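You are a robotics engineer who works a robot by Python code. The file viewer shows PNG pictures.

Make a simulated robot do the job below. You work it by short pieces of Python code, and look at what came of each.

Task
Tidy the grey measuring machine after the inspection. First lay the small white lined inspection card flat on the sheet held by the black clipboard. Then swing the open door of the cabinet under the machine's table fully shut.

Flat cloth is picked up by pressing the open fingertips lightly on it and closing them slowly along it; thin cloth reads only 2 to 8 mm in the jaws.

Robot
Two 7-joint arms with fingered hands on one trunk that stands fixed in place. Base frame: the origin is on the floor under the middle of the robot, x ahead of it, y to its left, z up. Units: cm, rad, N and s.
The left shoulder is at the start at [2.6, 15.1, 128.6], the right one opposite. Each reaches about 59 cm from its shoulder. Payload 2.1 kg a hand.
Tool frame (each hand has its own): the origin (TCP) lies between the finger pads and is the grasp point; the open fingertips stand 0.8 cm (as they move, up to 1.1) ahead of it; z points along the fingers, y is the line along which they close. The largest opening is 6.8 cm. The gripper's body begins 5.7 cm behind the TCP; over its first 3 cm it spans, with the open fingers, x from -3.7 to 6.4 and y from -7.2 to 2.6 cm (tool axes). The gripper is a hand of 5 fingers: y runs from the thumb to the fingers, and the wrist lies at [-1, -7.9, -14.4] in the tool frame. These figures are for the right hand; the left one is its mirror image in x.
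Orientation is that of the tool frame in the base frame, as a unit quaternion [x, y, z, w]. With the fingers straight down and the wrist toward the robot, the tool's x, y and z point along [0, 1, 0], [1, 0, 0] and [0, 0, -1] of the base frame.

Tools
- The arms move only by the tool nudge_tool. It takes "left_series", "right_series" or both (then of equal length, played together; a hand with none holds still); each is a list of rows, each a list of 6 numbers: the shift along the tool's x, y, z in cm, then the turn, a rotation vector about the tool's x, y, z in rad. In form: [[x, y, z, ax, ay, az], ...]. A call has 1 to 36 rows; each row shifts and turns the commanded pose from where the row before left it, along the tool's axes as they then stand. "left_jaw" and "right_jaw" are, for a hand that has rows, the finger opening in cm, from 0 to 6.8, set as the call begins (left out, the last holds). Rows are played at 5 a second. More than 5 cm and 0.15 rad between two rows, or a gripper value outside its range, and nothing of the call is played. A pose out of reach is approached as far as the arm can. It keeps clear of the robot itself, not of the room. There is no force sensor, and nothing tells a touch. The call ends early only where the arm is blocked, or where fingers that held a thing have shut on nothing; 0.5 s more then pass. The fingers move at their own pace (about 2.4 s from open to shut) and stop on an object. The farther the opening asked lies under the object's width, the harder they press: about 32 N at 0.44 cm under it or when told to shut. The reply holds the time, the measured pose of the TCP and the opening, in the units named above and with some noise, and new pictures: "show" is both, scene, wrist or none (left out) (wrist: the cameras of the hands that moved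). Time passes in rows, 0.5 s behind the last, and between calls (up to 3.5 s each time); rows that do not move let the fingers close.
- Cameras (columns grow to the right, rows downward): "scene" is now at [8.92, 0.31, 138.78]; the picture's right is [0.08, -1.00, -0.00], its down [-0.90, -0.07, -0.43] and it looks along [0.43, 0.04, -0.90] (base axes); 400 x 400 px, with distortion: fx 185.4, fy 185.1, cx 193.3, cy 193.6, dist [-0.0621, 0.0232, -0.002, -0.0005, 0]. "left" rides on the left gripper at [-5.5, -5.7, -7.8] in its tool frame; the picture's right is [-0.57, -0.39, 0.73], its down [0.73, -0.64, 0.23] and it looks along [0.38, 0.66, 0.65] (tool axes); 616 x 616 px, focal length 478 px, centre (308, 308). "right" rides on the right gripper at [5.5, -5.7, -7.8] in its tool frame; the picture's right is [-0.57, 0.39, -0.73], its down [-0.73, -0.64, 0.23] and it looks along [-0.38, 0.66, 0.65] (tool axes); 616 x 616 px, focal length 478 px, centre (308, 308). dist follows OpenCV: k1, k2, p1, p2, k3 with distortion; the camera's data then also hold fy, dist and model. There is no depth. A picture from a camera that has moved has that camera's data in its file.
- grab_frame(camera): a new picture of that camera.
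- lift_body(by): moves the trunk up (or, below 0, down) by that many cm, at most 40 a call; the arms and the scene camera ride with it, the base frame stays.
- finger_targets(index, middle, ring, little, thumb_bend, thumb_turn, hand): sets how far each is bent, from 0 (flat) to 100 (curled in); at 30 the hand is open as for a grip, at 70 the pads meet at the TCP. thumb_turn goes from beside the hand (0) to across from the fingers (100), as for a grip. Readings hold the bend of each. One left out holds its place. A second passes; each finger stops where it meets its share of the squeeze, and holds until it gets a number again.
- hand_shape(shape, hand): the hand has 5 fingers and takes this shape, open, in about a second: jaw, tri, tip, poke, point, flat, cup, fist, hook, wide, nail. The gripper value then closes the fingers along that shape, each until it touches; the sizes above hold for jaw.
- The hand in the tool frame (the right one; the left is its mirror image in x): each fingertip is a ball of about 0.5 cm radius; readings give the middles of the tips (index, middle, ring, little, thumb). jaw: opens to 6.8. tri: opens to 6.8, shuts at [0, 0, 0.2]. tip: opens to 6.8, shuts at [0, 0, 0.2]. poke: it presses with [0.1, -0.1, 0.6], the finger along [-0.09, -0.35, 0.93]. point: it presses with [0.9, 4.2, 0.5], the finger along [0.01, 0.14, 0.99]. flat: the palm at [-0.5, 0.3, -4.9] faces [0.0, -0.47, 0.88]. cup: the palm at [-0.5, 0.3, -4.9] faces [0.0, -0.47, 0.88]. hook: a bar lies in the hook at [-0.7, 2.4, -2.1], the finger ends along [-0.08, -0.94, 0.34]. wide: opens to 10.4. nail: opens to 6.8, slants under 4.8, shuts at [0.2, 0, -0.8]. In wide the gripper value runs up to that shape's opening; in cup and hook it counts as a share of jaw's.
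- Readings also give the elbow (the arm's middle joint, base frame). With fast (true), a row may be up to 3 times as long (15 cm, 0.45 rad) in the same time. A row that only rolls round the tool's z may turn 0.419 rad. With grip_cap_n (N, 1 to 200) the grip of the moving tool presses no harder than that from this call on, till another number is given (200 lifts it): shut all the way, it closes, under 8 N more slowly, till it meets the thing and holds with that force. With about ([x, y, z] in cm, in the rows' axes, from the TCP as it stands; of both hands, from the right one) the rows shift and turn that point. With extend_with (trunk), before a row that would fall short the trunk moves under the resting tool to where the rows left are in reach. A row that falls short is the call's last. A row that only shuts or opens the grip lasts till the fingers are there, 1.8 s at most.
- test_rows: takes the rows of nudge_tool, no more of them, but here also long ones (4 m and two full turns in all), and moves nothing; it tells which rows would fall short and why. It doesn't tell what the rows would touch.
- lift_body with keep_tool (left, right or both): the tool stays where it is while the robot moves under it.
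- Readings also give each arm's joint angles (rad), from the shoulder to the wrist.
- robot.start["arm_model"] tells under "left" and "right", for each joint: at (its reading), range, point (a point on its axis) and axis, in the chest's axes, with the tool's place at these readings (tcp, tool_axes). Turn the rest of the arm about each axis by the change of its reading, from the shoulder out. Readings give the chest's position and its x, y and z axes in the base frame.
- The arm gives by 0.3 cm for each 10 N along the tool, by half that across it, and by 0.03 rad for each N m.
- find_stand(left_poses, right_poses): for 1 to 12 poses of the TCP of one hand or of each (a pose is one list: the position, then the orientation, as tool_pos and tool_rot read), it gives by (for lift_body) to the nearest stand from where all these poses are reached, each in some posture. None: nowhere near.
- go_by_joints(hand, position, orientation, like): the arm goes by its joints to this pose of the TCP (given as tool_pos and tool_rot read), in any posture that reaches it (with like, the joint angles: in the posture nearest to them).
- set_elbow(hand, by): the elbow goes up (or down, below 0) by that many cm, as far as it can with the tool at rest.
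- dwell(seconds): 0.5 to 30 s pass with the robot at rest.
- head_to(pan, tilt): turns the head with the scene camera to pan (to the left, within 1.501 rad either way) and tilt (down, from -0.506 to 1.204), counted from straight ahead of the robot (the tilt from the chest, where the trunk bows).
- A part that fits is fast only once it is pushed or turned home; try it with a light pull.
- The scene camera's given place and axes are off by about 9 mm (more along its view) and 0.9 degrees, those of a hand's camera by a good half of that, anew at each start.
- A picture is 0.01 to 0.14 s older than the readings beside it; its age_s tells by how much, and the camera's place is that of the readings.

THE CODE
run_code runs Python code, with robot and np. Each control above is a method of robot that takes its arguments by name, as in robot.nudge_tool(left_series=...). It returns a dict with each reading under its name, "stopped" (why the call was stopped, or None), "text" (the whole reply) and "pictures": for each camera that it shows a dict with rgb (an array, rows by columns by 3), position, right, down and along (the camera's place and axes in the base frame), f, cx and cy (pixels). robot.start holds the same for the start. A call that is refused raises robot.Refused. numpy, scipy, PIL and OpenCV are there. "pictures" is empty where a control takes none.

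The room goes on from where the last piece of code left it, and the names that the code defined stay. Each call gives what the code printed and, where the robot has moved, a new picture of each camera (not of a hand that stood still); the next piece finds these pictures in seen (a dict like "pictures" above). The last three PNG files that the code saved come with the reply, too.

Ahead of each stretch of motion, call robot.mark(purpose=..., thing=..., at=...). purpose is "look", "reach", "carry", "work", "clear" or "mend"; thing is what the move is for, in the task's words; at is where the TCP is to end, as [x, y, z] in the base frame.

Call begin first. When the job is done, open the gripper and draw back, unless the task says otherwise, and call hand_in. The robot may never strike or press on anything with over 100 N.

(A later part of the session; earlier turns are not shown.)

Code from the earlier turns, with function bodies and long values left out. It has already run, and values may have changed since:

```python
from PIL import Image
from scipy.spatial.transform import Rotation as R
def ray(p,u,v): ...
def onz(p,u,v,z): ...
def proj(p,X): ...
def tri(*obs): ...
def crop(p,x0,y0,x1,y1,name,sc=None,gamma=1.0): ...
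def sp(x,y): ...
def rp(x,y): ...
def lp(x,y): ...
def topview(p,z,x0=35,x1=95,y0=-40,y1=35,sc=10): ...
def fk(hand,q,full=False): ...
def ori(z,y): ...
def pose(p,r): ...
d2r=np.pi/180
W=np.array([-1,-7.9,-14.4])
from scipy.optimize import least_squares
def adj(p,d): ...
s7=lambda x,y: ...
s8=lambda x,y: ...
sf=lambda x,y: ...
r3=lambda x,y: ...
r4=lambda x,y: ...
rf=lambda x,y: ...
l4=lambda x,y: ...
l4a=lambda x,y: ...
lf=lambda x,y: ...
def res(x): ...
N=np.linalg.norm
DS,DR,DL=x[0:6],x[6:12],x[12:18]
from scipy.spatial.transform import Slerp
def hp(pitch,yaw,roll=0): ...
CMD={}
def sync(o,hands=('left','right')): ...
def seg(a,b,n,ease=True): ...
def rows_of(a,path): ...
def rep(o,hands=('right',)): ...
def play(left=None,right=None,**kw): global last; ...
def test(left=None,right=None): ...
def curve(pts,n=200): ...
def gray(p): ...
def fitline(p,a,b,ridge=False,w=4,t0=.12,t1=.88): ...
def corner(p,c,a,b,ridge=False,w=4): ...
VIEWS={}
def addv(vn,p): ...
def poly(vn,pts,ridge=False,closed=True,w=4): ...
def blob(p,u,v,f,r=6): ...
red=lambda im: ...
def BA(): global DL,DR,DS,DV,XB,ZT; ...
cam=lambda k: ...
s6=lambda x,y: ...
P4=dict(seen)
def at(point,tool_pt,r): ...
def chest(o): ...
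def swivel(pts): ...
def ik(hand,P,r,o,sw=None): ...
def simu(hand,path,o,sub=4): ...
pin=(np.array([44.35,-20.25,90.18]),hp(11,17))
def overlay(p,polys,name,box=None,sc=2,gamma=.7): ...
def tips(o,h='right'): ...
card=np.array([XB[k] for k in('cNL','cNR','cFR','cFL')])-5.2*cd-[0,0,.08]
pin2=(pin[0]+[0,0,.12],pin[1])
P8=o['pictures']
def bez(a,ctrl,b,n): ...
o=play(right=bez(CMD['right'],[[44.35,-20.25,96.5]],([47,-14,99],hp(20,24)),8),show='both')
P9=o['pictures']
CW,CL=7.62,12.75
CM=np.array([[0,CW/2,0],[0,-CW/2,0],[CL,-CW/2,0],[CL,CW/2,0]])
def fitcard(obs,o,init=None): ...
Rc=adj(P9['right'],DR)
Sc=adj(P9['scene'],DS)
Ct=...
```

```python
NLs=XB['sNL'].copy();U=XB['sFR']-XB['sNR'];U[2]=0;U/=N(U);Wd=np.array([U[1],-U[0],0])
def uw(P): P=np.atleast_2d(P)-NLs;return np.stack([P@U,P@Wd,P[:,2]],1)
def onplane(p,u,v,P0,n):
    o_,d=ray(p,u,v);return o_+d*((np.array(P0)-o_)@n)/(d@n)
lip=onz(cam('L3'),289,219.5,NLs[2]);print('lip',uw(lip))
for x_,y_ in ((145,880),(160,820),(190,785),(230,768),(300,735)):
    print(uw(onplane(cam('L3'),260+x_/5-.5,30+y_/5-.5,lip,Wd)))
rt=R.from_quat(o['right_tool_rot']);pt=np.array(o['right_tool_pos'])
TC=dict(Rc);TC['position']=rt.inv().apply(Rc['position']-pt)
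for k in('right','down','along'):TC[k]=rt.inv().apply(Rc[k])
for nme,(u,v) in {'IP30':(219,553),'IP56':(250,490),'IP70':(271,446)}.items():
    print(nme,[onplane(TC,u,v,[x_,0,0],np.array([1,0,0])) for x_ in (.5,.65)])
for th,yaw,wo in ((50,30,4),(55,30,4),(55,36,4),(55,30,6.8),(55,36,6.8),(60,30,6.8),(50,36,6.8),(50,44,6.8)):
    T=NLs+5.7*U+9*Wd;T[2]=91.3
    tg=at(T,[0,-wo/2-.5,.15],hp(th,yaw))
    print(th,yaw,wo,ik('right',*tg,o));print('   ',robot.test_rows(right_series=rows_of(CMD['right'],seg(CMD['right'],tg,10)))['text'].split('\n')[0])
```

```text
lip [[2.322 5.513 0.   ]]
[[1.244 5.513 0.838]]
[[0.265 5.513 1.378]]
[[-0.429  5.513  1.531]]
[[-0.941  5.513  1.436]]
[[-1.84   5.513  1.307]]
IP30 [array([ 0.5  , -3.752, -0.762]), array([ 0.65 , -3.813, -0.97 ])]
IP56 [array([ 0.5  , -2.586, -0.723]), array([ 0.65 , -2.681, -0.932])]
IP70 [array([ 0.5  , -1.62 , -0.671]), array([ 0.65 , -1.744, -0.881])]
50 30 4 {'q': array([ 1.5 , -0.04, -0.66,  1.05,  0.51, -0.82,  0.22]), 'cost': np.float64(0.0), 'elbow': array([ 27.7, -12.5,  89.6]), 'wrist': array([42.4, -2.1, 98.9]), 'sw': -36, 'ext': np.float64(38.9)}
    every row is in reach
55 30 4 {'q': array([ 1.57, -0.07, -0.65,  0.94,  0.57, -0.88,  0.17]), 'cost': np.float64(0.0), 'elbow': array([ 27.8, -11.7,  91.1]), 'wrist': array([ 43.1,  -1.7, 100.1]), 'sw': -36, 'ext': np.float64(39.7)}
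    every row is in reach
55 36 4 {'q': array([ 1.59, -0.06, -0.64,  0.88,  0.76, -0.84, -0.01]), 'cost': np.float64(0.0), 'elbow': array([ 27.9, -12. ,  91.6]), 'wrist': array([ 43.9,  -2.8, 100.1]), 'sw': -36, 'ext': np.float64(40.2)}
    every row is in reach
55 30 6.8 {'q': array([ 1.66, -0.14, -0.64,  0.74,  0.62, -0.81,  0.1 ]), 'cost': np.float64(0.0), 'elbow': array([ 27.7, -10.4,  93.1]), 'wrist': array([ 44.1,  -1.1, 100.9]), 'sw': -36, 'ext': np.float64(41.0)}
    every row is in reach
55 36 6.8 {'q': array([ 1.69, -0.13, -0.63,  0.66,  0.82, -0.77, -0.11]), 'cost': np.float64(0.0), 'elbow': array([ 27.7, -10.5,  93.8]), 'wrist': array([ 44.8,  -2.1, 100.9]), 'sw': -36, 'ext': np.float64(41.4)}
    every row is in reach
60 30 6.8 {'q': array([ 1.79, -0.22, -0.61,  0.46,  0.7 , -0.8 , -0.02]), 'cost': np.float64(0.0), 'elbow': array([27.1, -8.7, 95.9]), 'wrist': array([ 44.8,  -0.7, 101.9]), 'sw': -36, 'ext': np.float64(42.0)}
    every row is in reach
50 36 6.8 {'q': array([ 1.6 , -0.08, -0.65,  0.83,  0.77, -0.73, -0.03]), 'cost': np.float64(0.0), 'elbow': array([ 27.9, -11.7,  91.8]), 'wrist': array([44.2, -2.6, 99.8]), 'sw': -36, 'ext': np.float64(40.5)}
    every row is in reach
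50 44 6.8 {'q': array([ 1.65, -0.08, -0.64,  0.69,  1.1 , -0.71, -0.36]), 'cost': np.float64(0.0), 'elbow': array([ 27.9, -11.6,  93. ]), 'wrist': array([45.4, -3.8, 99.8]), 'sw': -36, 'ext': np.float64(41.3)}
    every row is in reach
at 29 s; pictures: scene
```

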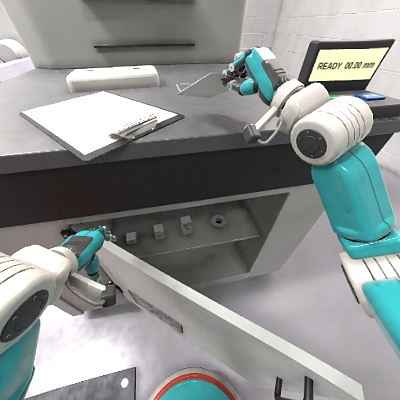

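```python
ZS=90.4
rP=hp(27,37,0)
for rl in (-9,9):
    c=hp(27,37,rl).apply(Ct);print(rl,c[2,2]-c[3,2])
rl=min((-9,9),key=lambda a:abs(np.diff(hp(27,37,a).apply(Ct)[2:,2])[0]))
rP=hp(27,37,rl);c=rP.apply(Ct)
fe=c[3]-c[2];dirc=np.array([fe[1],-fe[0],0]);dirc/=N(dirc);print('card yaw',np.arctan2(dirc[1],dirc[0])/d2r)
Efin=NLs+5.2*U+9*Wd;Efin[2]=ZS
F=Efin+CL*dirc
pP=F-(c[2]+c[3])/2;pP[2]=ZS+.5-min(c[2,2],c[3,2])
print(pP,uw(c+pP),'cam',uw(pP+rP.apply([5.5,-5.7,-7.8])),'wrist',pP+rP.apply(W))
path=bez(CMD['right'],[[52,-4,100.5],[pP[0],pP[1]-1,100.5]],(pP,rP),12)
test(right=path);simu('right',path,o)
```

```text
-9 -0.41673240400469513
9 -2.447802116486802
card yaw 28.20565381419921
[55.793  6.528 97.412] [[ 7.677  5.974  7.422]
 [ 6.232 13.444  7.005]
 [16.995 15.157  0.388]
 [18.441  7.687  0.805]] cam [[-1.709  4.675  4.659]] wrist [44.112 -5.059 97.137]
every row is in reach
right fingertips at the last pose, as now bent (base frame): [[55.8, 7.2, 97.3], [56.4, 6.1, 97.4], [57.0, 5.2, 97.4], [57.1, 4.2, 97.9], [55.7, 6.6, 96.8]]
[ 0.98  0.61 -0.25  1.95  0.64 -0.6   0.27] el [ 20.9 -26.8  82.2] wr [ 33.4 -20.   96.7] -35
[ 1.03  0.52 -0.3   1.9   0.58 -0.62  0.27] el [ 22.2 -25.1  82.3] wr [ 34.4 -18.1  97. ] -33
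[ 1.1   0.43 -0.35  1.83  0.52 -0.63  0.26] el [ 23.6 -23.2  82.7] wr [ 35.6 -15.9  97.3] -31
[ 1.16  0.35 -0.4   1.73  0.48 -0.61  0.24] el [ 24.7 -21.4  83.4] wr [ 37.  -13.6  97.7] -31
[ 1.23  0.28 -0.46  1.62  0.48 -0.57  0.21] el [ 25.7 -19.7  84.4] wr [ 38.4 -11.5  98. ] -31
[ 1.29  0.22 -0.52  1.49  0.5  -0.52  0.18] el [ 26.5 -18.4  85.6] wr [39.7 -9.5 98.2] -32
[ 1.36  0.18 -0.59  1.36  0.57 -0.46  0.13] el [ 27.1 -17.3  86.8] wr [41.  -7.9 98.3] -35
[ 1.43  0.15 -0.67  1.24  0.67 -0.39  0.07] el [ 27.5 -16.6  88.1] wr [42.1 -6.7 98.2] -39
[ 1.49  0.14 -0.77  1.14  0.8  -0.32  0.01] el [ 27.8 -16.2  89.3] wr [42.9 -5.8 98. ] -45
[ 1.55  0.14 -0.87  1.06  0.95 -0.26 -0.07] el [ 27.9 -16.   90.3] wr [43.5 -5.3 97.8] -51
[ 1.59  0.15 -0.97  1.01  1.11 -0.2  -0.15] el [ 28.  -16.1  91.1] wr [43.9 -5.1 97.4] -56
[ 1.62  0.16 -1.05  0.99  1.26 -0.16 -0.23] el [ 28.1 -16.2  91.6] wr [44.1 -5.  97.1] -61
at 29 s; pictures: scene
```

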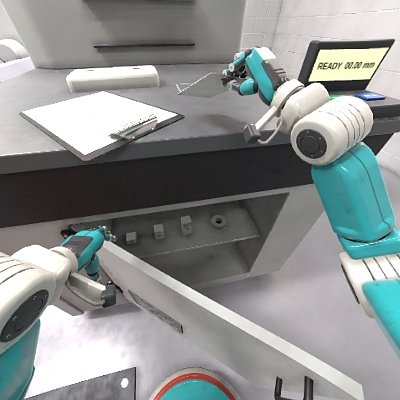

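```python
pP=pP-.4*Wd-.2*U
robot.mark(purpose='carry',thing='inspection card',at=pP.tolist())
path=bez(CMD['right'],[[52,-4,100.2],[pP[0],pP[1]-1,100.2]],(pP,rP),12)
o=play(right=path,grip_cap_n=11,show='both');P10=o['pictures'];O10=o
print(o['right_fingertips'])
crop(P10['scene'],10,50,190,180,'b.png',sc=7,gamma=1.5)
crop(P10['right'],0,200,440,616,'a.png',sc=3,gamma=1)
```

```text
t 33.0 stopped None chest [4.57, -0.02, 93.54] [0.9816, -0.0001, -0.1911]
right [55.36, 6.83, 97.32] err [-0.026  0.118 -0.092] rot err [ 0.004  0.    -0.003] w 0.04 bend [70.0, 71.0, 72.0, 72.0, 69.0, 100.0]
  q [1.546, 0.14, -0.913, 1.08, 0.993, -0.248, -0.089] elbow [28.0, -16.16, 89.84]
  tips [[55.47, 7.34, 97.4], [55.85, 6.58, 97.43], [56.47, 5.28, 97.43], [56.61, 4.45, 97.93], [55.32, 6.76, 96.78]]
[[0.3, 0.3, 0.31], [-0.52, 0.13, 0.17], [-1.9, -0.21, -0.09], [-2.68, -0.06, -0.66], [0.05, -0.51, 0.18]]
b.png scale 7 origin 10 50
a.png scale 3 origin 0 200
at 33 s; pictures: scene, right, b.png, a.png
```

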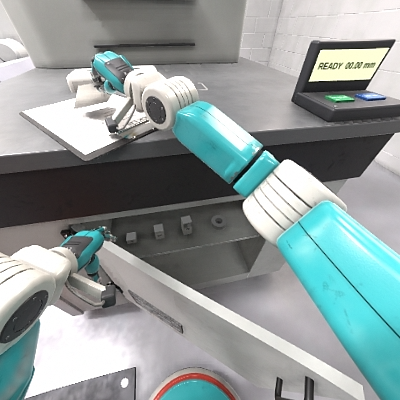

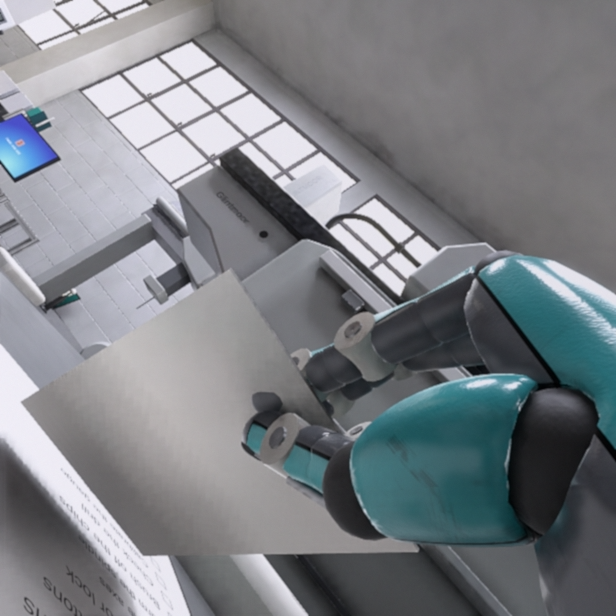

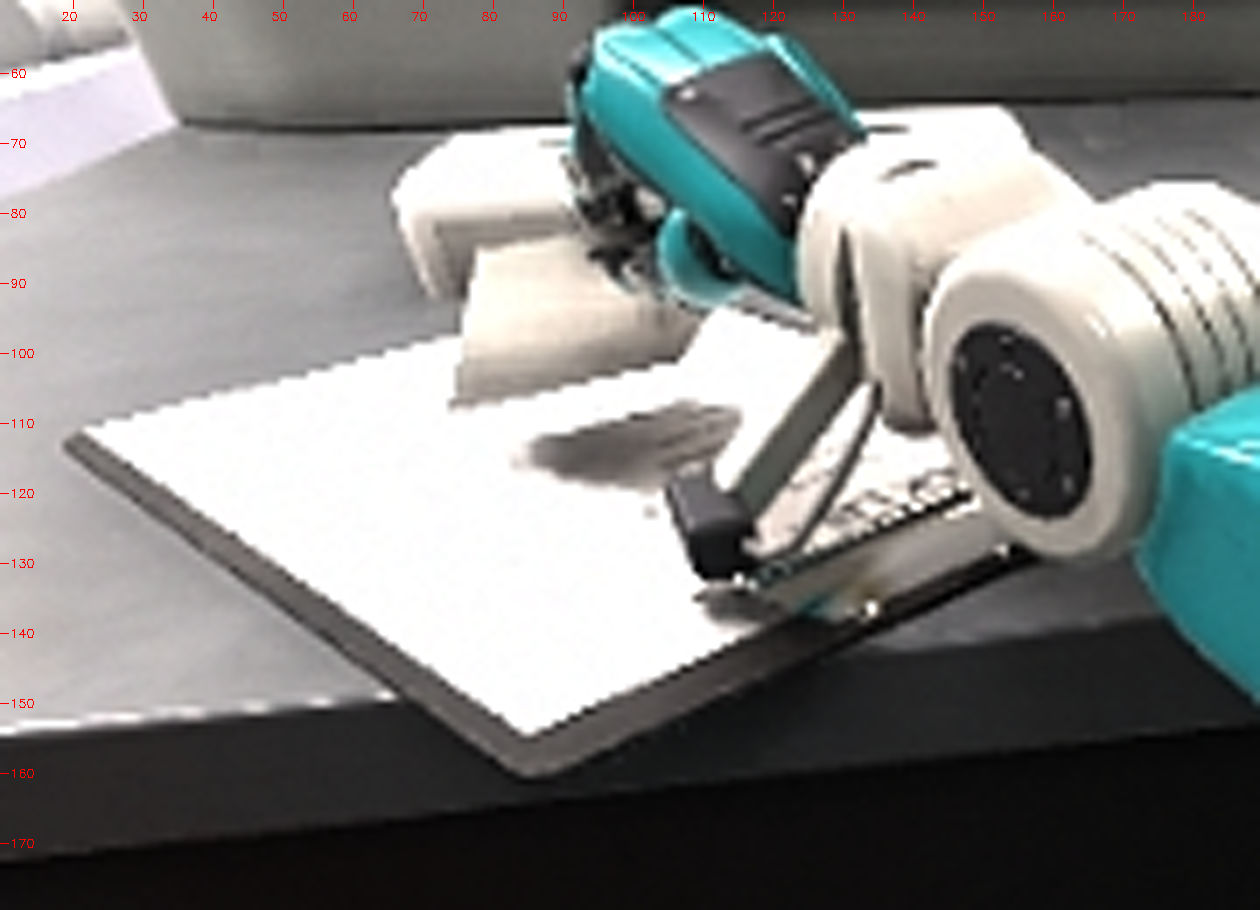

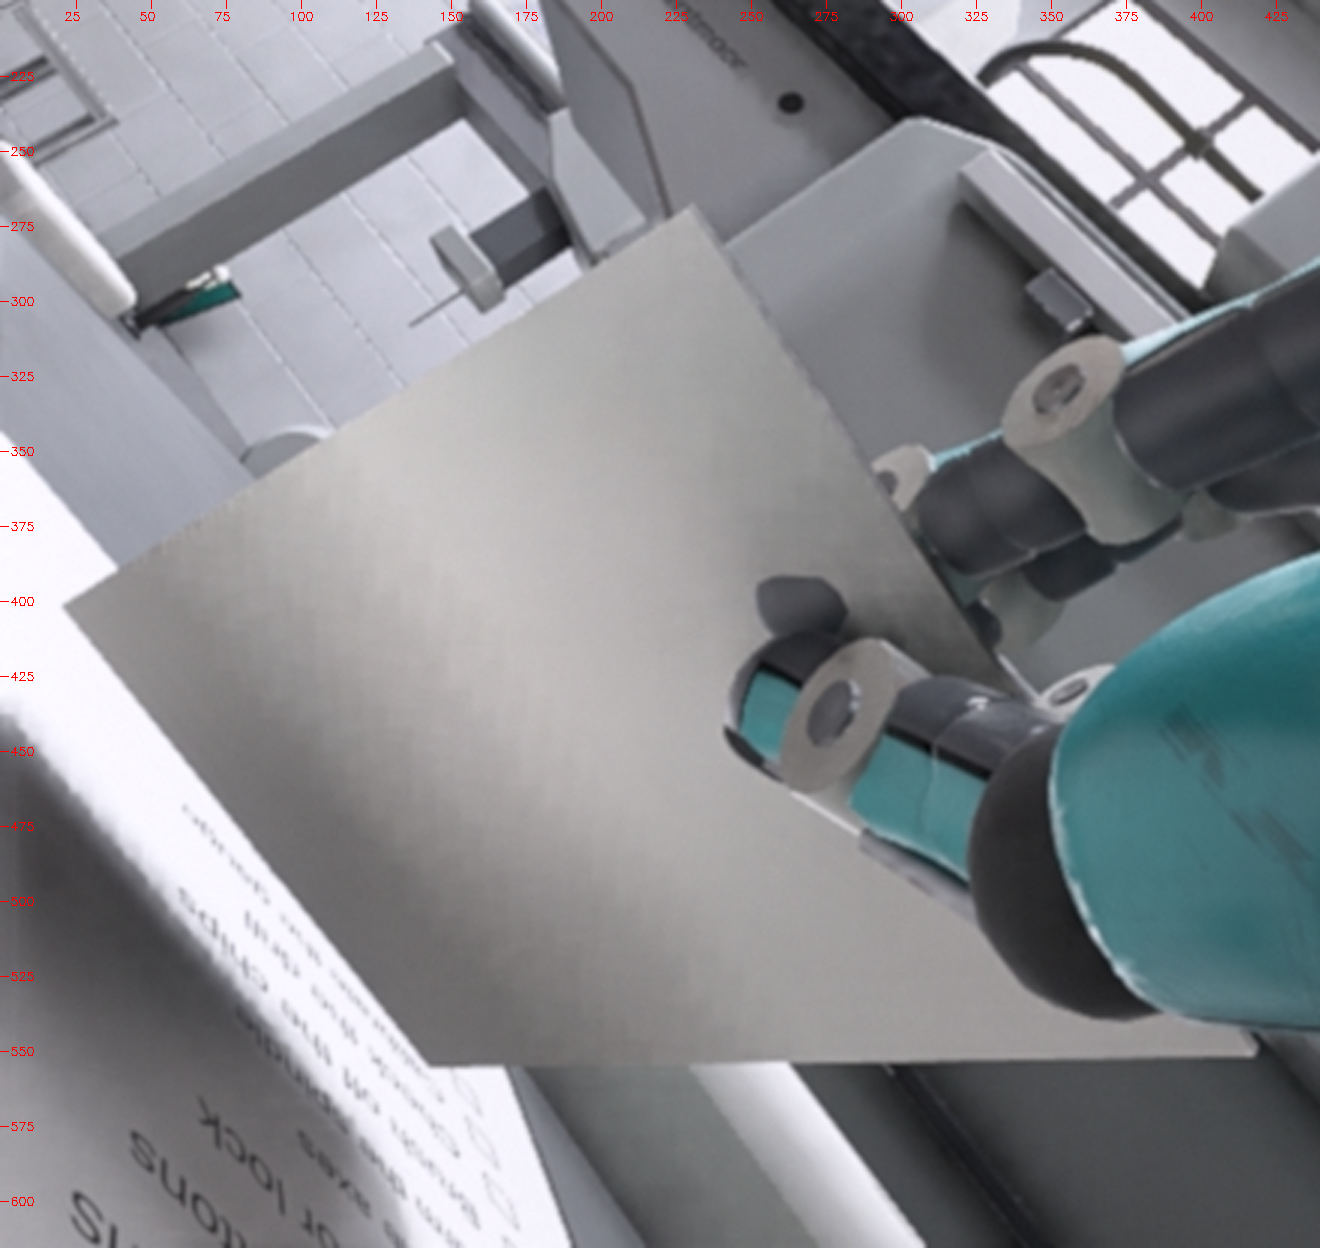

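```python
Rc=adj(P10['right'],DR);Sc=adj(P10['scene'],DS)
Cn,Ct=fitcard([(Rc,0,230,268,1),(Rc,1,418,551.5,1),(Rc,2,142.7,555,1),(Rc,3,20.5,401.5,1),(Sc,0,77.7,85.5,1),(Sc,3,73.5,108.3,1)],o)
print(uw(Cn))
```

```text
res [-0.1  0.3  0.2 -0.1  0.1  0.4 -0.  -0.4 -0.6 -0.1 -1.3  0.3] 
yaw,pitch,roll [31.129 29.831  1.064] 
 [[52.562  9.2   97.821]
 [56.441  2.642 97.698]
 [65.908  8.36  91.356]
 [62.03  14.918 91.479]] 
in tool
 [[ 3.521  0.625 -0.951]
 [-3.887 -1.015 -1.645]
 [-4.888 -1.864 11.037]
 [ 2.521 -0.224 11.731]] 
tips in card
 [[ 1.529  0.723  0.453]
 [ 1.465 -0.124  0.461]
 [ 1.338 -1.563  0.421]
 [ 0.822 -2.341  0.712]
 [ 1.473  0.293 -0.288]]
[[ 7.191  5.472  7.31 ]
 [ 6.058 13.006  7.187]
 [17.01  14.55   0.844]
 [18.144  7.016  0.967]]
at 33 s; pictures: none, as the robot has not moved
```

```python
F=(Cn[2]+Cn[3])/2;F[2]=ZS+.05
dirc=np.array([np.cos(31.1*d2r),np.sin(31.1*d2r),0]);lat=np.array([-dirc[1],dirc[0],0]);up=np.array([0,0,1.])
dn=(CMD['right'][0]-[0,0,.9],CMD['right'][1])
thumb=lambda w:np.array([0.03,-(w/2+.5),np.interp(w,[0,2.4,4.5,6.8],[.2,.22,.27,.08])])
T0=dn[0]+dn[1].apply(thumb(0))-F
rho0=np.hypot(T0@dirc,T0[2]);ph0=np.arcsin(T0[2]/rho0);l0=T0@lat;print(rho0,ph0/d2r,l0)
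rE=hp(55,32);sl=Slerp([0,1],R.concatenate([dn[1],rE]))
path=[];n=12
for i in range(1,n+1):
    t=i/n;t=min(1,.5*t+.5*(3*t*t-2*t**3))
    w=min(6.8,2.85*(.2*i+.1));rho=rho0+(11.85-rho0)*t;ph=ph0+(np.arcsin(.95/11.85)-ph0)*t
    T=F-dirc*rho*np.cos(ph)+up*rho*np.sin(ph)+lat*l0
    path.append(at(T,thumb(w),sl(t)))
print(path[-1][0],uw(T))
txt=robot.test_rows(right_series=rows_of(CMD['right'],[dn]+path))['text'];print(txt)
if txt.startswith('every row'):
    robot.mark(purpose='carry',thing='inspection card',at=path[-1][0].tolist())
    o=play(right=seg(CMD['right'],dn,2,False))
    o=play(right=path,right_jaw=6.8,show='both');P11=o['pictures'];O11=o
    print(uw(tips(o)))
    crop(P11['scene'],10,50,190,180,'b.png',sc=7,gamma=1.5)
```

```text
11.371631607182307 29.083090391069582 0.16129593049733462
[56.458  7.319 93.702] [[5.904 8.968 0.888]]
every row is in reach
right fingertips at the last pose, as now bent (base frame): [[56.7, 7.9, 93.5], [57.0, 7.0, 93.5], [57.3, 5.7, 93.4], [57.6, 4.9, 94.1], [56.2, 7.2, 93.1]]
t 33.7 stopped None chest [4.58, -0.01, 93.54] [0.9816, -0.0001, -0.1911]
right [55.41, 6.69, 96.41] err [ 0.024 -0.022 -0.102] rot err [ 0.001  0.    -0.001] w 0.04 bend [70.0, 71.0, 72.0, 72.0, 69.0, 100.0]
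  q [1.517, 0.143, -0.909, 1.093, 0.976, -0.236, -0.093] elbow [27.89, -16.08, 89.55]
  tips [[55.52, 7.2, 96.49], [55.9, 6.44, 96.52], [56.53, 5.14, 96.53], [56.67, 4.31, 97.03], [55.37, 6.62, 95.87]]
t 37.4 stopped None chest [4.58, 0.02, 93.49] [0.9815, -0.0001, -0.1914]
right [56.47, 7.45, 93.61] err [ 0.012  0.131 -0.092] rot err [-0.002  0.003  0.006] w 6.47 bend [30.0, 30.0, 30.0, 33.0, 34.0, 98.0]
  q [1.744, -0.068, -0.918, 0.723, 0.881, -0.724, 0.152] elbow [27.92, -11.65, 94.41]
  tips [[58.97, 9.45, 95.65], [59.72, 8.48, 95.75], [60.17, 7.71, 95.92], [59.93, 6.29, 96.49], [53.8, 5.81, 91.3]]
[[12.32   9.326  5.141]
 [12.292 10.551  5.234]
 [12.147 11.431  5.413]
 [11.073 12.38   5.98 ]
 [ 6.012  8.886  0.788]]
b.png scale 7 origin 10 50
at 37 s; pictures: scene, right, b.png
```

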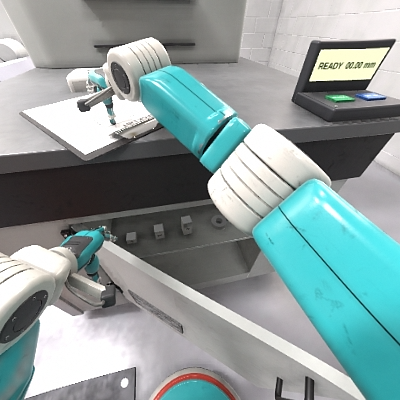

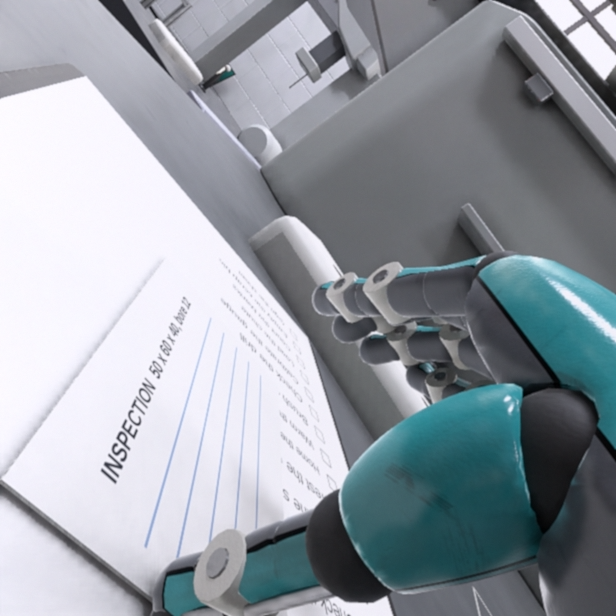

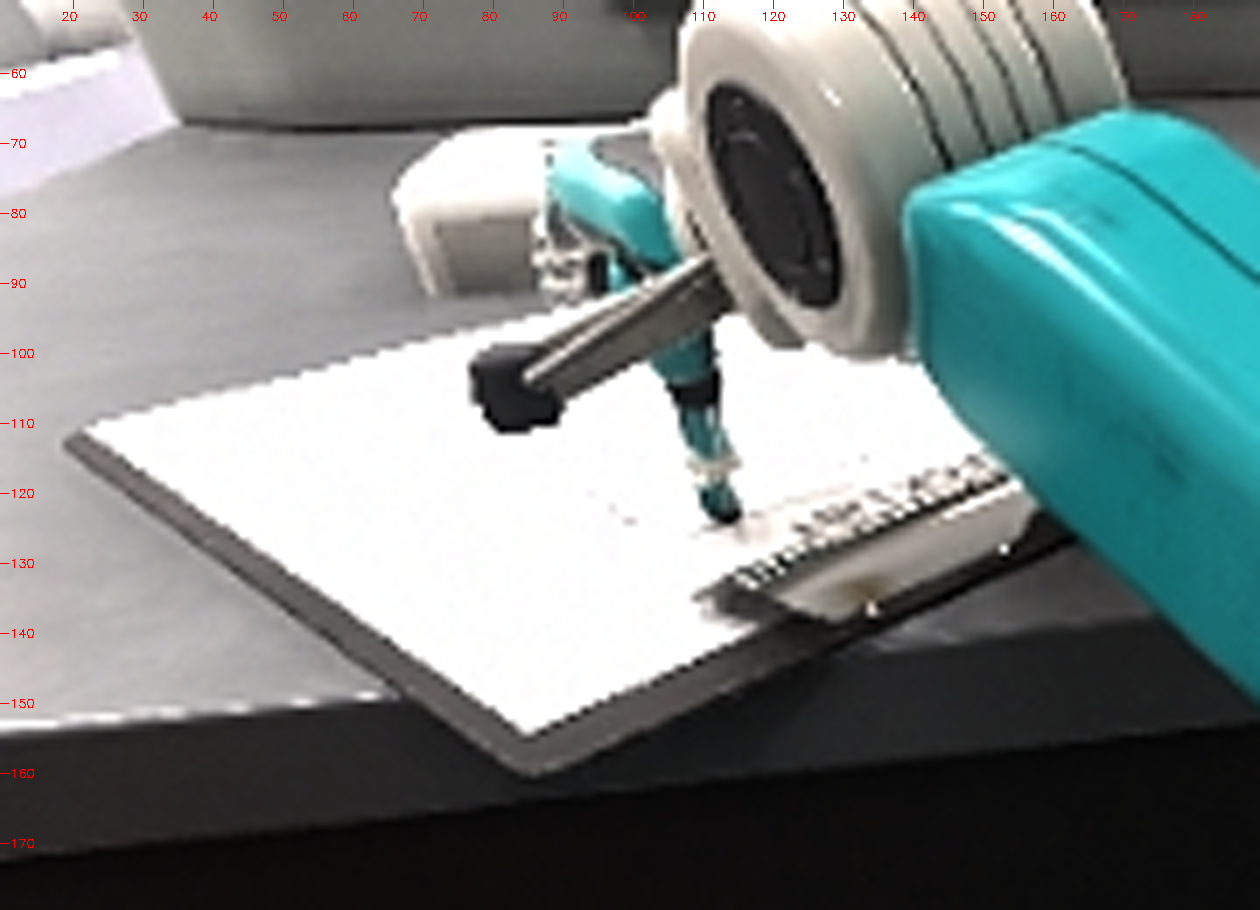

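```python
Rc=adj(P11['right'],DR)
for z in (90.55,90.65,90.75):
    A,B,Cc=onz(Rc,-1,481,z),onz(Rc,165.5,259,z),onz(Rc,150,608,z)
    print(z,uw([A,B,Cc]),N(A-B),np.arccos((B-A)@(Cc-A)/N(B-A)/N(Cc-A))/d2r)
im=topview(Rc,90.65,48,76,-6,22,36)
Image.fromarray((255*(im/255.)**3).astype(np.uint8)).save('a.png')
crop(P11['right'],0,430,260,616,'b.png',sc=4,gamma=1.5)
```

```text
90.55 [[ 6.269  5.328  0.038]
 [18.538  7.295  0.038]
 [ 5.622  8.63   0.038]] 12.425682834736554 91.97604751523819
90.65 [[ 6.178  5.286  0.138]
 [18.253  7.222  0.138]
 [ 5.541  8.536  0.138]] 12.229218435762647 91.97604751523816
90.75 [[ 6.088  5.244  0.238]
 [17.969  7.149  0.238]
 [ 5.461  8.441  0.238]] 12.032754036788768 91.97604751523806
b.png scale 4 origin 0 430
at 37 s; pictures: a.png, b.png
```

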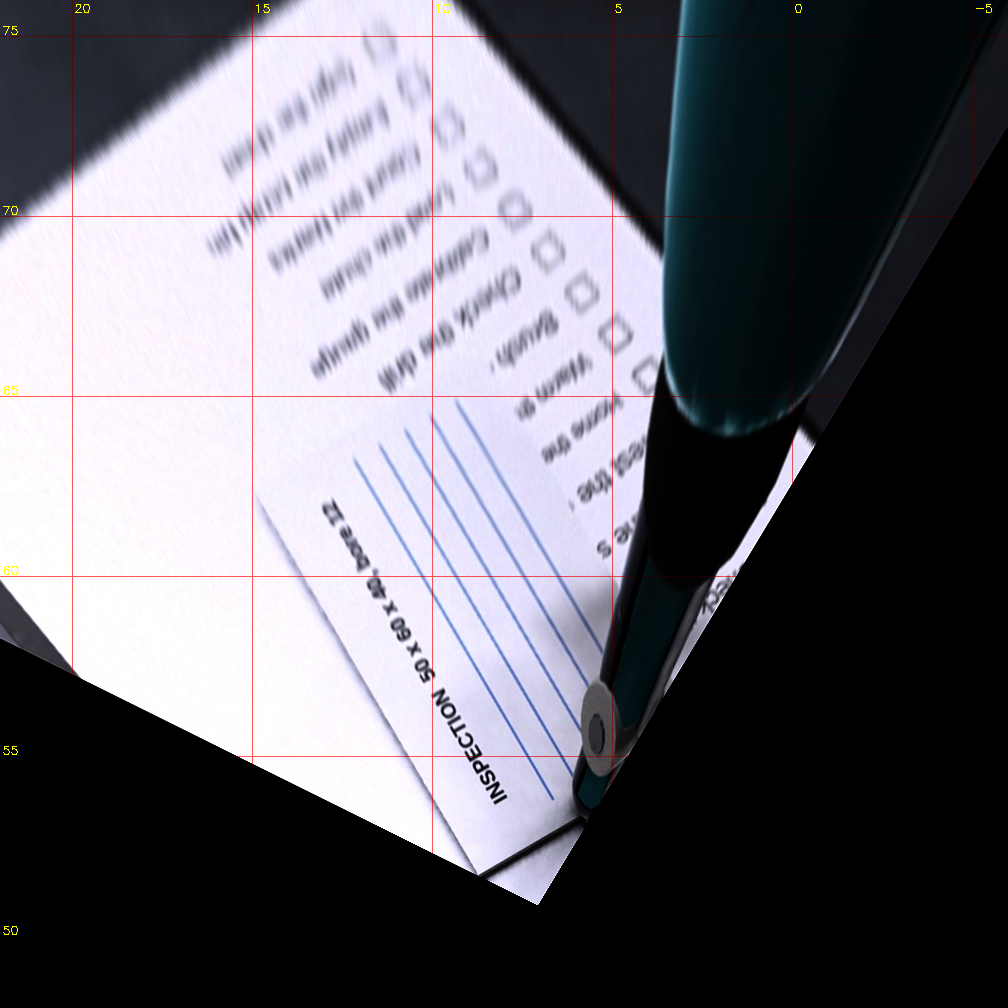

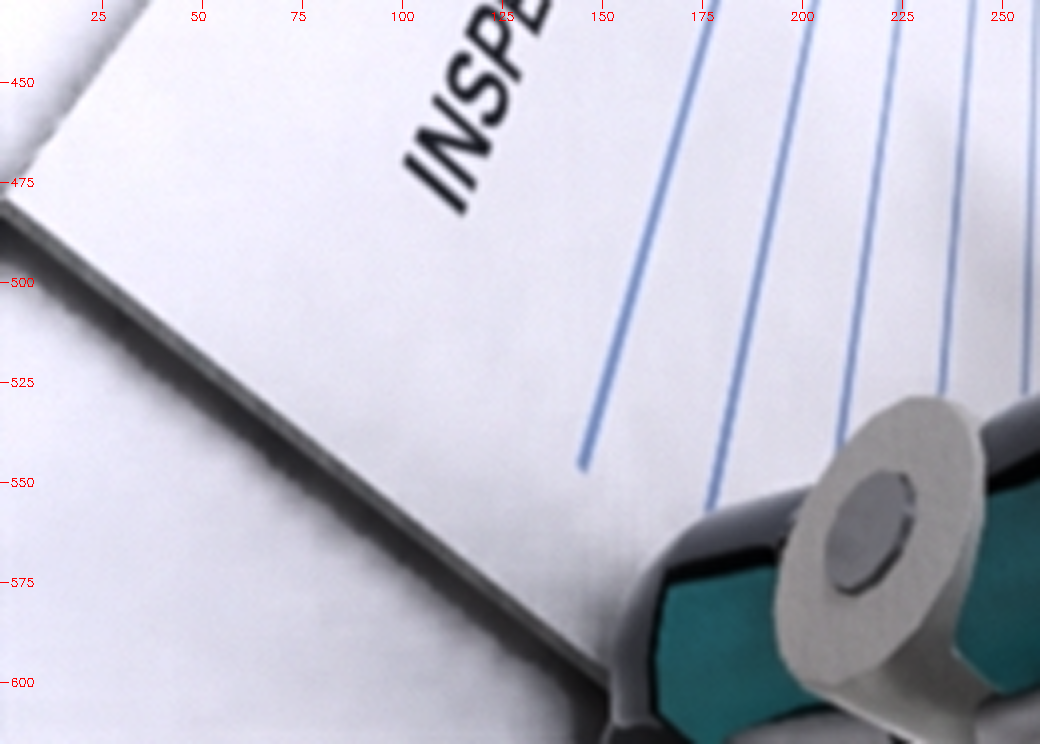

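```python
crop(VIEWS['L3'],360,400,616,570,'a.png',sc=5,gamma=.7)
crop(P4['left'],190,200,616,560,'b.png',sc=3,gamma=.8)
crop(P4['scene'],60,160,370,400,'c.png',sc=4,gamma=.8)
```

```text
a.png scale 5 origin 360 400
b.png scale 3 origin 190 200
c.png scale 4 origin 60 160
at 37 s; pictures: a.png, b.png, c.png
```

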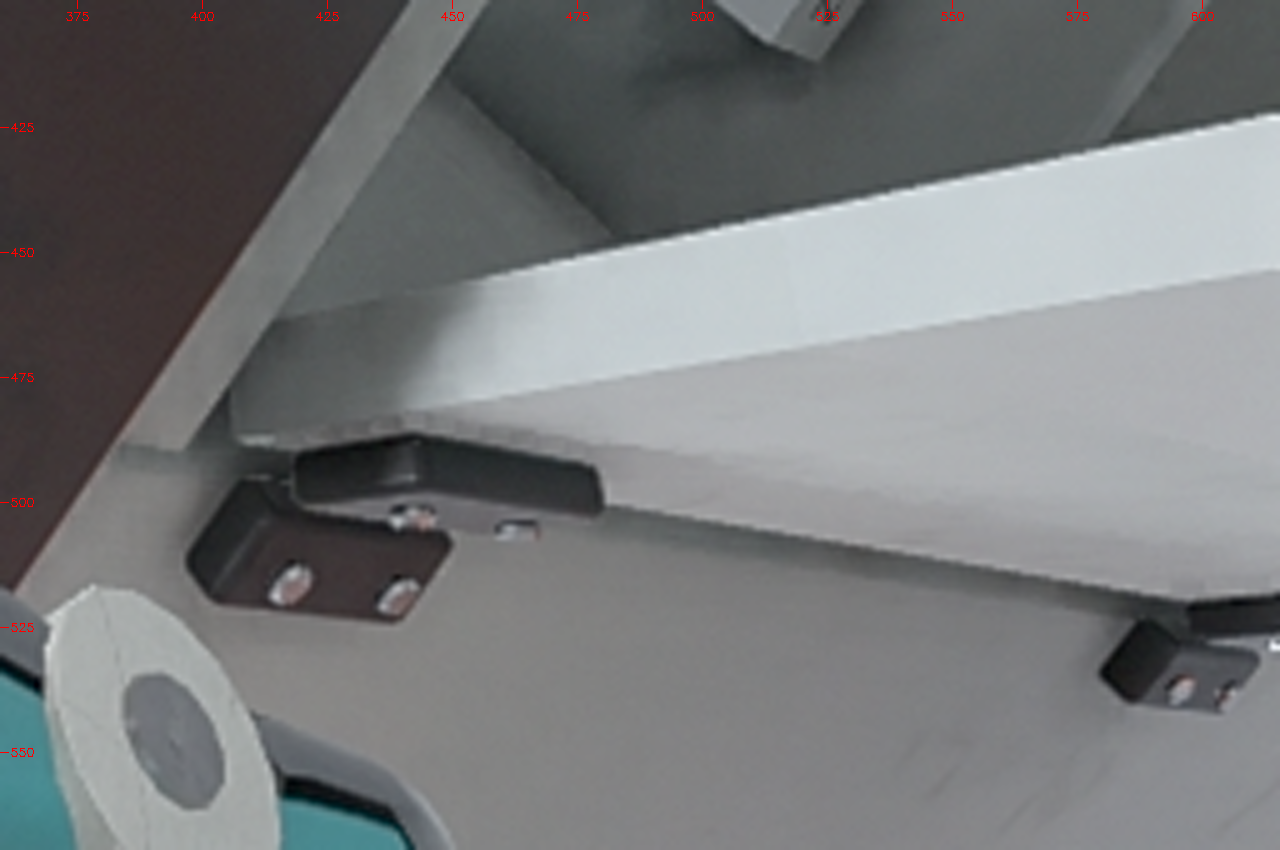

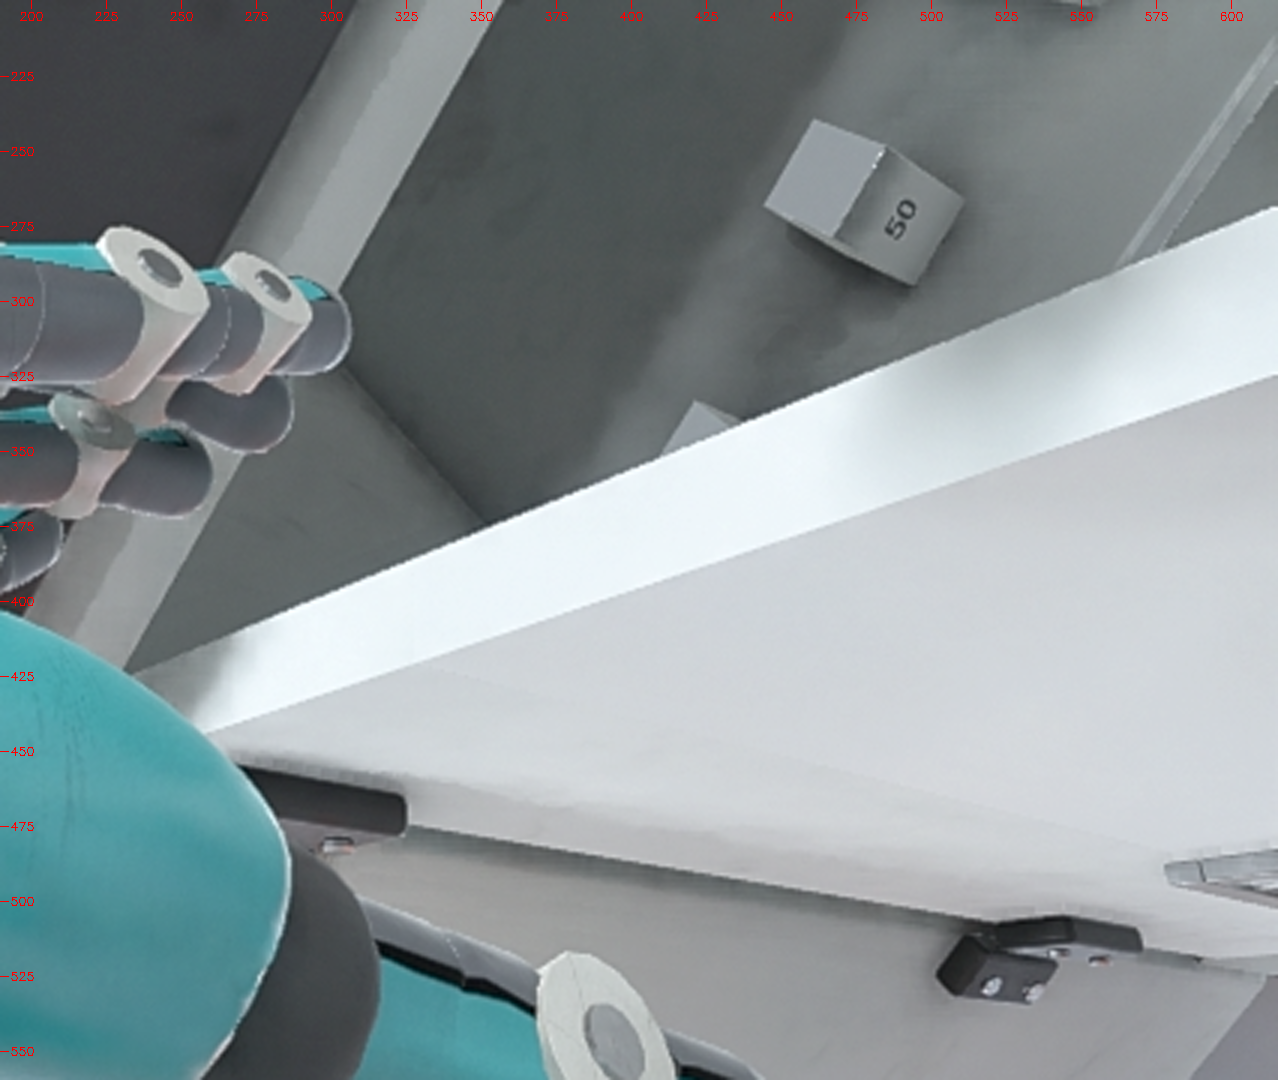

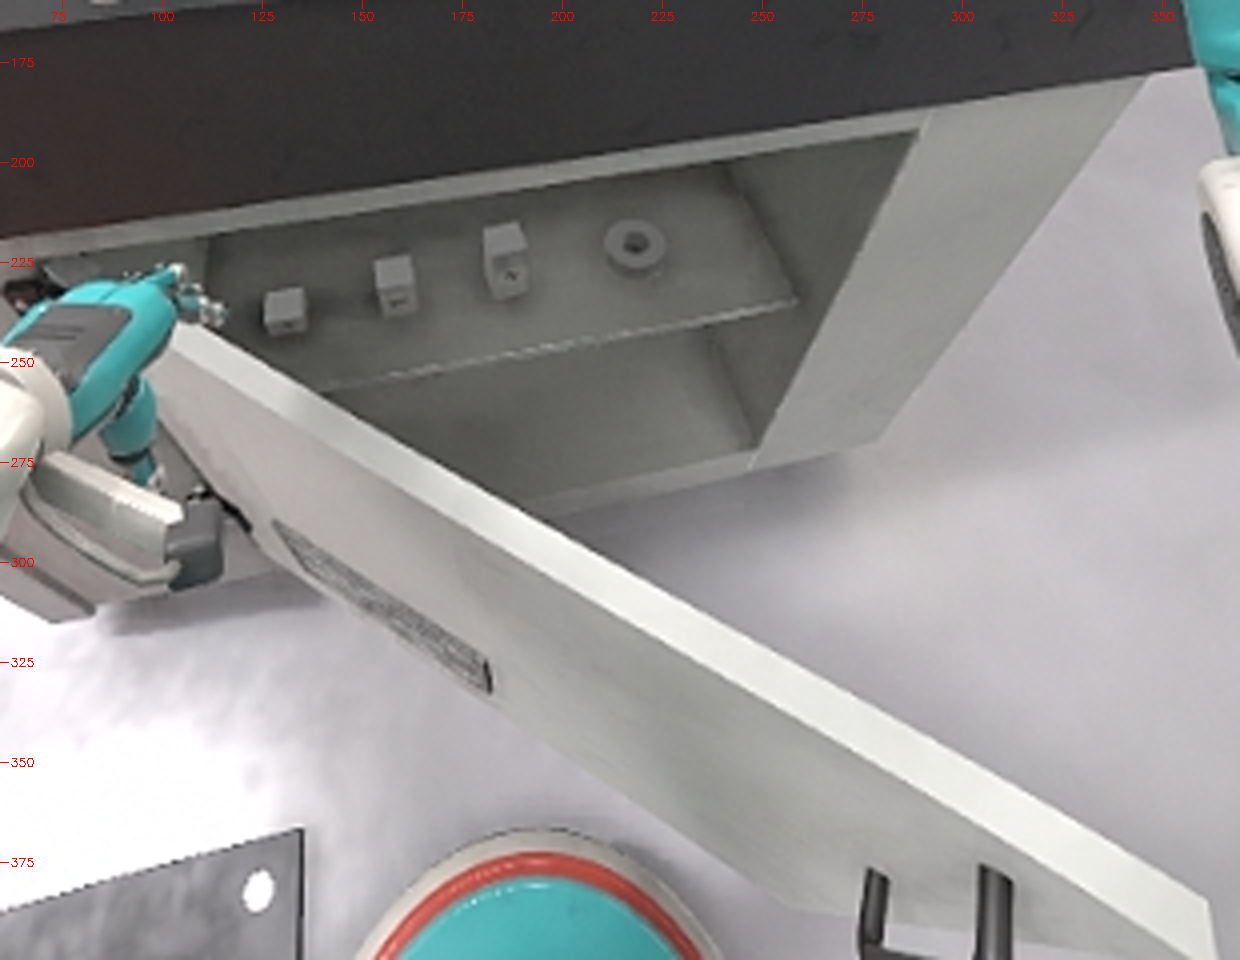

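```python
L3,L4,S4=cam('L3'),adj(P4['left'],DL),adj(P4['scene'],DS)
a5=lambda x,y:(360+x/5-.5,400+y/5-.5); b3=lambda x,y:(190+x/3-.5,200+y/3-.5); c4=lambda x,y:(60+x/4-.5,160+y/4-.5)
def plane(p,a,b):
    o_,d1=ray(p,*a);_,d2=ray(p,*b);n=np.cross(d1,d2);return o_,n/N(n)
def line2(p,a,b,q,c,d):
    P0,n=plane(q,c,d);return onplane(p,*a,P0,n),onplane(p,*b,P0,n)
print('door outer L4/L3',line2(L4,b3(205,732),b3(1277,375),L3,a5(440,407),a5(1279,268)))
print('door outer L4/L0',line2(L4,b3(205,732),b3(1277,375),cam('L0'),l4(357,727)[1:],l4(1100,785)[1:]))
print('door outer S4/L0',line2(S4,c4(180,358),c4(1180,945),cam('L0'),l4(357,727)[1:],l4(1100,785)[1:]))
print('rail bottom L4/L3',line2(L4,b3(502,0),b3(125,665),L3,a5(490,0),a5(188,448)))
print('rail bottom S4/L4',line2(S4,c4(60,258),c4(918,130),L4,b3(502,0),b3(125,665)))
print('frame bottom L4/L3',line2(L4,b3(357,0),b3(22,617),L3,a5(413,0),a5(20,585)))
print('screw low',tri((L3,*a5(1182,688)),(L4,*b3(991,987))),'door screw',tri((L3,*a5(517,530)),(L4,*b3(337,846))))
print('screw top',tri((L3,*a5(291,584)),(cam('L0'),*l4(369,790)[1:])))
print('oTR',tri((S4,*c4(919,130)),(cam('R0'),*r3(483,599)[1:])),'oBR',tri((S4,*c4(755,450)),(cam('R0'),*r3(35,767)[1:])))
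for z in (67,67.5,68,68.5):
    print(z,onz(L3,*a5(238,440),z),onz(L4,*b3(205,732),z),onz(L4,*b3(1277,375),z),onz(S4,*c4(180,358),z),onz(S4,*c4(1180,945),z))
```

```text
door outer L4/L3 (array([45.582, 18.256, 68.874]), array([33.007,  3.337, 68.808]))
door outer L4/L0 (array([45.485, 18.192, 68.948]), array([33.099,  3.322, 68.627]))
door outer S4/L0 (array([40.581, 12.304, 68.845]), array([ 10.7  , -23.597,  68.863]))
rail bottom L4/L3 (array([48.68 ,  3.352, 69.279]), array([48.719, 19.104, 69.231]))
rail bottom S4/L4 (array([48.805, 20.341, 69.174]), array([ 48.386, -37.329,  69.529]))
frame bottom L4/L3 (array([47.314,  4.697, 72.72 ]), array([47.463, 17.8  , 72.6  ]))
screw low (array([47.005, 23.124, 32.628]), [0.05, 0.05]) door screw (array([46.279, 20.889, 63.581]), [0.03, 0.03])
screw top (array([47.615, 23.702, 66.185]), [0.02, 0.02])
oTR (array([ 49.153, -38.303,  68.608]), [0.03, 0.03]) oBR (array([ 49.417, -38.333,  12.475]), [0.13, 0.13])
67 [49.539 22.334 67.   ] [48.052 19.892 67.   ] [33.926  3.183 67.   ] [41.788 13.043 67.   ] [ 10.393 -24.684  67.   ]
67.5 [49.194 22.086 67.5  ] [47.393 19.455 67.5  ] [33.672  3.226 67.5  ] [41.461 12.843 67.5  ] [ 10.475 -24.392  67.5  ]
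68 [48.85  21.837 68.   ] [46.734 19.019 68.   ] [33.418  3.269 68.   ] [41.134 12.642 68.   ] [ 10.558 -24.1    68.   ]
68.5 [48.505 21.589 68.5  ] [46.075 18.583 68.5  ] [33.164  3.311 68.5  ] [40.807 12.442 68.5  ] [ 10.64  -23.809  68.5  ]
at 37 s; pictures: none, as the robot has not moved
```

```python
H=np.array([48.4,21.6]);TL=np.array([0.5,3.85,.25])
sync(o,('left',));print(CMD['left'][0],o['left_elbow'],o['left_joint angles'])
def doorpt(al,d,off,z=65.3):
    a=al*d2r;t=np.array([-np.sin(a),-np.cos(a)]);n=np.array([np.cos(a),-np.sin(a)])
    return np.r_[H+d*t-off*n,z]
pre=at(doorpt(39.9,24,2.2),TL,hp(74,-22))
Lp=bez(CMD['left'],[[pre[0][0]+.3,pre[0][1],72]],pre,10)
def pushpose(t,al): return at(doorpt(al,24+6*t,.55),TL,hp(74-12*t,-22+10*t))
push=[pushpose(t,39.9-37*t) for t in np.linspace(0,1,14)]
test(left=Lp+push+[pushpose(1,-2)])
simu('left',Lp+push,o,2)
Rp=bez(CMD['right'],[CMD['right'][0]+[-.7,-.4,7],[48,-2,102]],([41,-17,101],hp(62,22)),10)
test(left=Lp,right=Rp);simu('right',Rp,o,2)
```

```text
[33.41  9.   76.74] [15.12, 20.83, 73.86] [0.497, 0.304, -0.339, 2.51, 0.255, -1.888, 0.37]
left hand would fall short: row 2, 3, 4 (row 2: joint 4 at its end (1 is at the shoulder); short by 1.3 cm and 0.0 rad; another posture of the arm reaches the last pose; with extend_with the robot looks for a place from which the rows are in reach)
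left fingertips at the last pose, as now bent (base frame): [[48.6, -9.5, 65.2], [48.9, -8.5, 65.2], [49.0, -7.4, 65.5], [48.5, -6.2, 66.5], [42.0, -7.7, 61.7]]
[ 0.47  0.3  -0.37  2.51  0.22 -1.86  0.38] el [14.3 20.9 73.5] wr [23.3 11.7 89.2] 22
[ 0.41  0.31 -0.41  2.54  0.17 -1.83  0.39] el [13.1 20.9 73. ] wr [22.4 11.3 88.3] 22
[ 0.33  0.32 -0.45  2.56  0.11 -1.76  0.4 ] el [11.5 21.2 72.6] wr [21.4 10.8 87.1] 22
[ 0.25  0.35 -0.49  2.57  0.06 -1.67  0.41] el [ 9.6 21.6 72.4] wr [20.4 10.5 85.6] 21
[ 0.15  0.38 -0.53  2.57  0.   -1.54  0.42] el [ 7.7 22.2 72.3] wr [19.4 10.3 83.9] 21
[ 0.07  0.42 -0.55  2.54 -0.05 -1.4   0.43] el [ 5.9 22.9 72.5] wr [18.6 10.3 82.1] 21
[-0.    0.45 -0.57  2.5  -0.08 -1.26  0.44] el [ 4.4 23.5 72.8] wr [18.  10.4 80.3] 21
[-0.05  0.47 -0.58  2.45 -0.11 -1.14  0.45] el [ 3.5 24.  73.2] wr [17.6 10.5 78.6] 22
[-0.09  0.49 -0.58  2.4  -0.13 -1.04  0.46] el [ 2.8 24.3 73.4] wr [17.4 10.7 77.2] 22
[-0.1   0.5  -0.58  2.36 -0.15 -0.97  0.47] el [ 2.5 24.5 73.5] wr [17.3 10.8 76.1] 23
[-0.03  0.44 -0.61  2.3  -0.14 -1.    0.45] el [ 3.8 23.3 72.8] wr [18.5  9.7 76.1] 20
[-0.01  0.38 -0.64  2.26 -0.19 -1.    0.45] el [ 4.1 22.  72.3] wr [18.9  8.5 75.9] 16
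[ 0.02  0.32 -0.66  2.21 -0.24 -1.    0.45] el [ 4.6 20.6 71.9] wr [19.4  7.2 75.6] 12
[ 0.05  0.26 -0.68  2.16 -0.29 -0.99  0.46] el [ 5.1 19.3 71.6] wr [20.   6.  75.4] 9
[ 0.07  0.2  -0.69  2.1  -0.33 -0.97  0.47] el [ 5.6 18.  71.3] wr [20.6  4.8 75.1] 6
[ 0.1   0.14 -0.7   2.03 -0.37 -0.95  0.48] el [ 6.2 16.8 71.2] wr [21.3  3.6 74.9] 4
[ 0.13  0.09 -0.7   1.96 -0.41 -0.93  0.5 ] el [ 6.9 15.6 71.2] wr [22.1  2.5 74.6] 2
[ 0.17  0.04 -0.71  1.89 -0.45 -0.91  0.52] el [ 7.7 14.4 71.2] wr [22.9  1.4 74.3] 1
[ 0.21 -0.01 -0.7   1.8  -0.49 -0.88  0.55] el [ 8.5 13.3 71.4] wr [23.9  0.3 74.1] 0
[ 0.25 -0.07 -0.7   1.72 -0.53 -0.84  0.58] el [ 9.4 12.2 71.6] wr [24.9 -0.7 73.8] -1
[ 0.29 -0.11 -0.68  1.62 -0.57 -0.81  0.61] el [10.3 11.2 71.9] wr [25.9 -1.7 73.5] -2
[ 0.34 -0.16 -0.67  1.52 -0.62 -0.77  0.65] el [11.3 10.2 72.4] wr [27.1 -2.6 73.2] -3
[ 0.39 -0.21 -0.65  1.41 -0.67 -0.72  0.7 ] el [12.4  9.2 73. ] wr [28.3 -3.5 73. ] -3
[ 0.45 -0.26 -0.62  1.28 -0.74 -0.67  0.77] el [13.6  8.3 73.7] wr [29.6 -4.3 72.7] -4
left hand would fall short: row 2, 3, 4 (row 2: joint 4 at its end (1 is at the shoulder); short by 1.3 cm and 0.0 rad; another posture of the arm reaches the last pose; with extend_with the robot looks for a place from which the rows are in reach)
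left fingertips at the last pose, as now bent (base frame): [[30.9, 3.6, 65.2], [31.4, 4.6, 65.2], [31.8, 5.6, 65.5], [31.7, 6.8, 66.7], [24.2, 6.8, 63.2]]
right fingertips at the last pose, as now bent (base frame): [[44.1, -15.3, 102.5], [44.7, -16.4, 102.5], [45.0, -17.4, 102.7], [44.5, -18.6, 103.5], [37.9, -18.3, 99.0]]
[ 1.78 -0.08 -0.9   0.67  0.91 -0.74  0.12] el [ 27.8 -11.2  95.3] wr [ 44.3  -1.5 102.2] -54
[ 1.81 -0.04 -0.9   0.74  0.9  -0.8   0.16] el [ 27.8 -11.9  95.8] wr [ 43.7  -2.  103.8] -54
[ 1.82  0.03 -0.9   0.88  0.89 -0.89  0.24] el [ 28.  -13.5  96. ] wr [ 42.6  -3.  105.5] -55
[ 1.81  0.13 -0.89  1.07  0.88 -1.01  0.32] el [ 28.  -15.8  96. ] wr [ 41.   -4.7 107. ] -56
[ 1.8   0.26 -0.86  1.27  0.89 -1.14  0.39] el [ 27.7 -18.6  95.8] wr [ 38.9  -7.1 108.3] -56
[ 1.79  0.4  -0.82  1.47  0.94 -1.25  0.44] el [ 27.  -21.7  95.5] wr [ 36.5 -10.1 109.2] -55
[ 1.76  0.56 -0.76  1.64  1.01 -1.35  0.46] el [ 25.7 -24.9  95.1] wr [ 34.1 -13.5 109.7] -54
[ 1.73  0.71 -0.69  1.76  1.11 -1.41  0.46] el [ 23.9 -27.8  94.7] wr [ 31.9 -17.1 110. ] -52
[ 1.69  0.85 -0.62  1.83  1.2  -1.43  0.42] el [ 21.8 -30.3  94.2] wr [ 30.  -20.4 110. ] -49
[ 1.65  0.96 -0.56  1.86  1.29 -1.43  0.38] el [ 20.  -32.   93.9] wr [ 28.6 -23.1 110. ] -48
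at 37 s; pictures: scene
```

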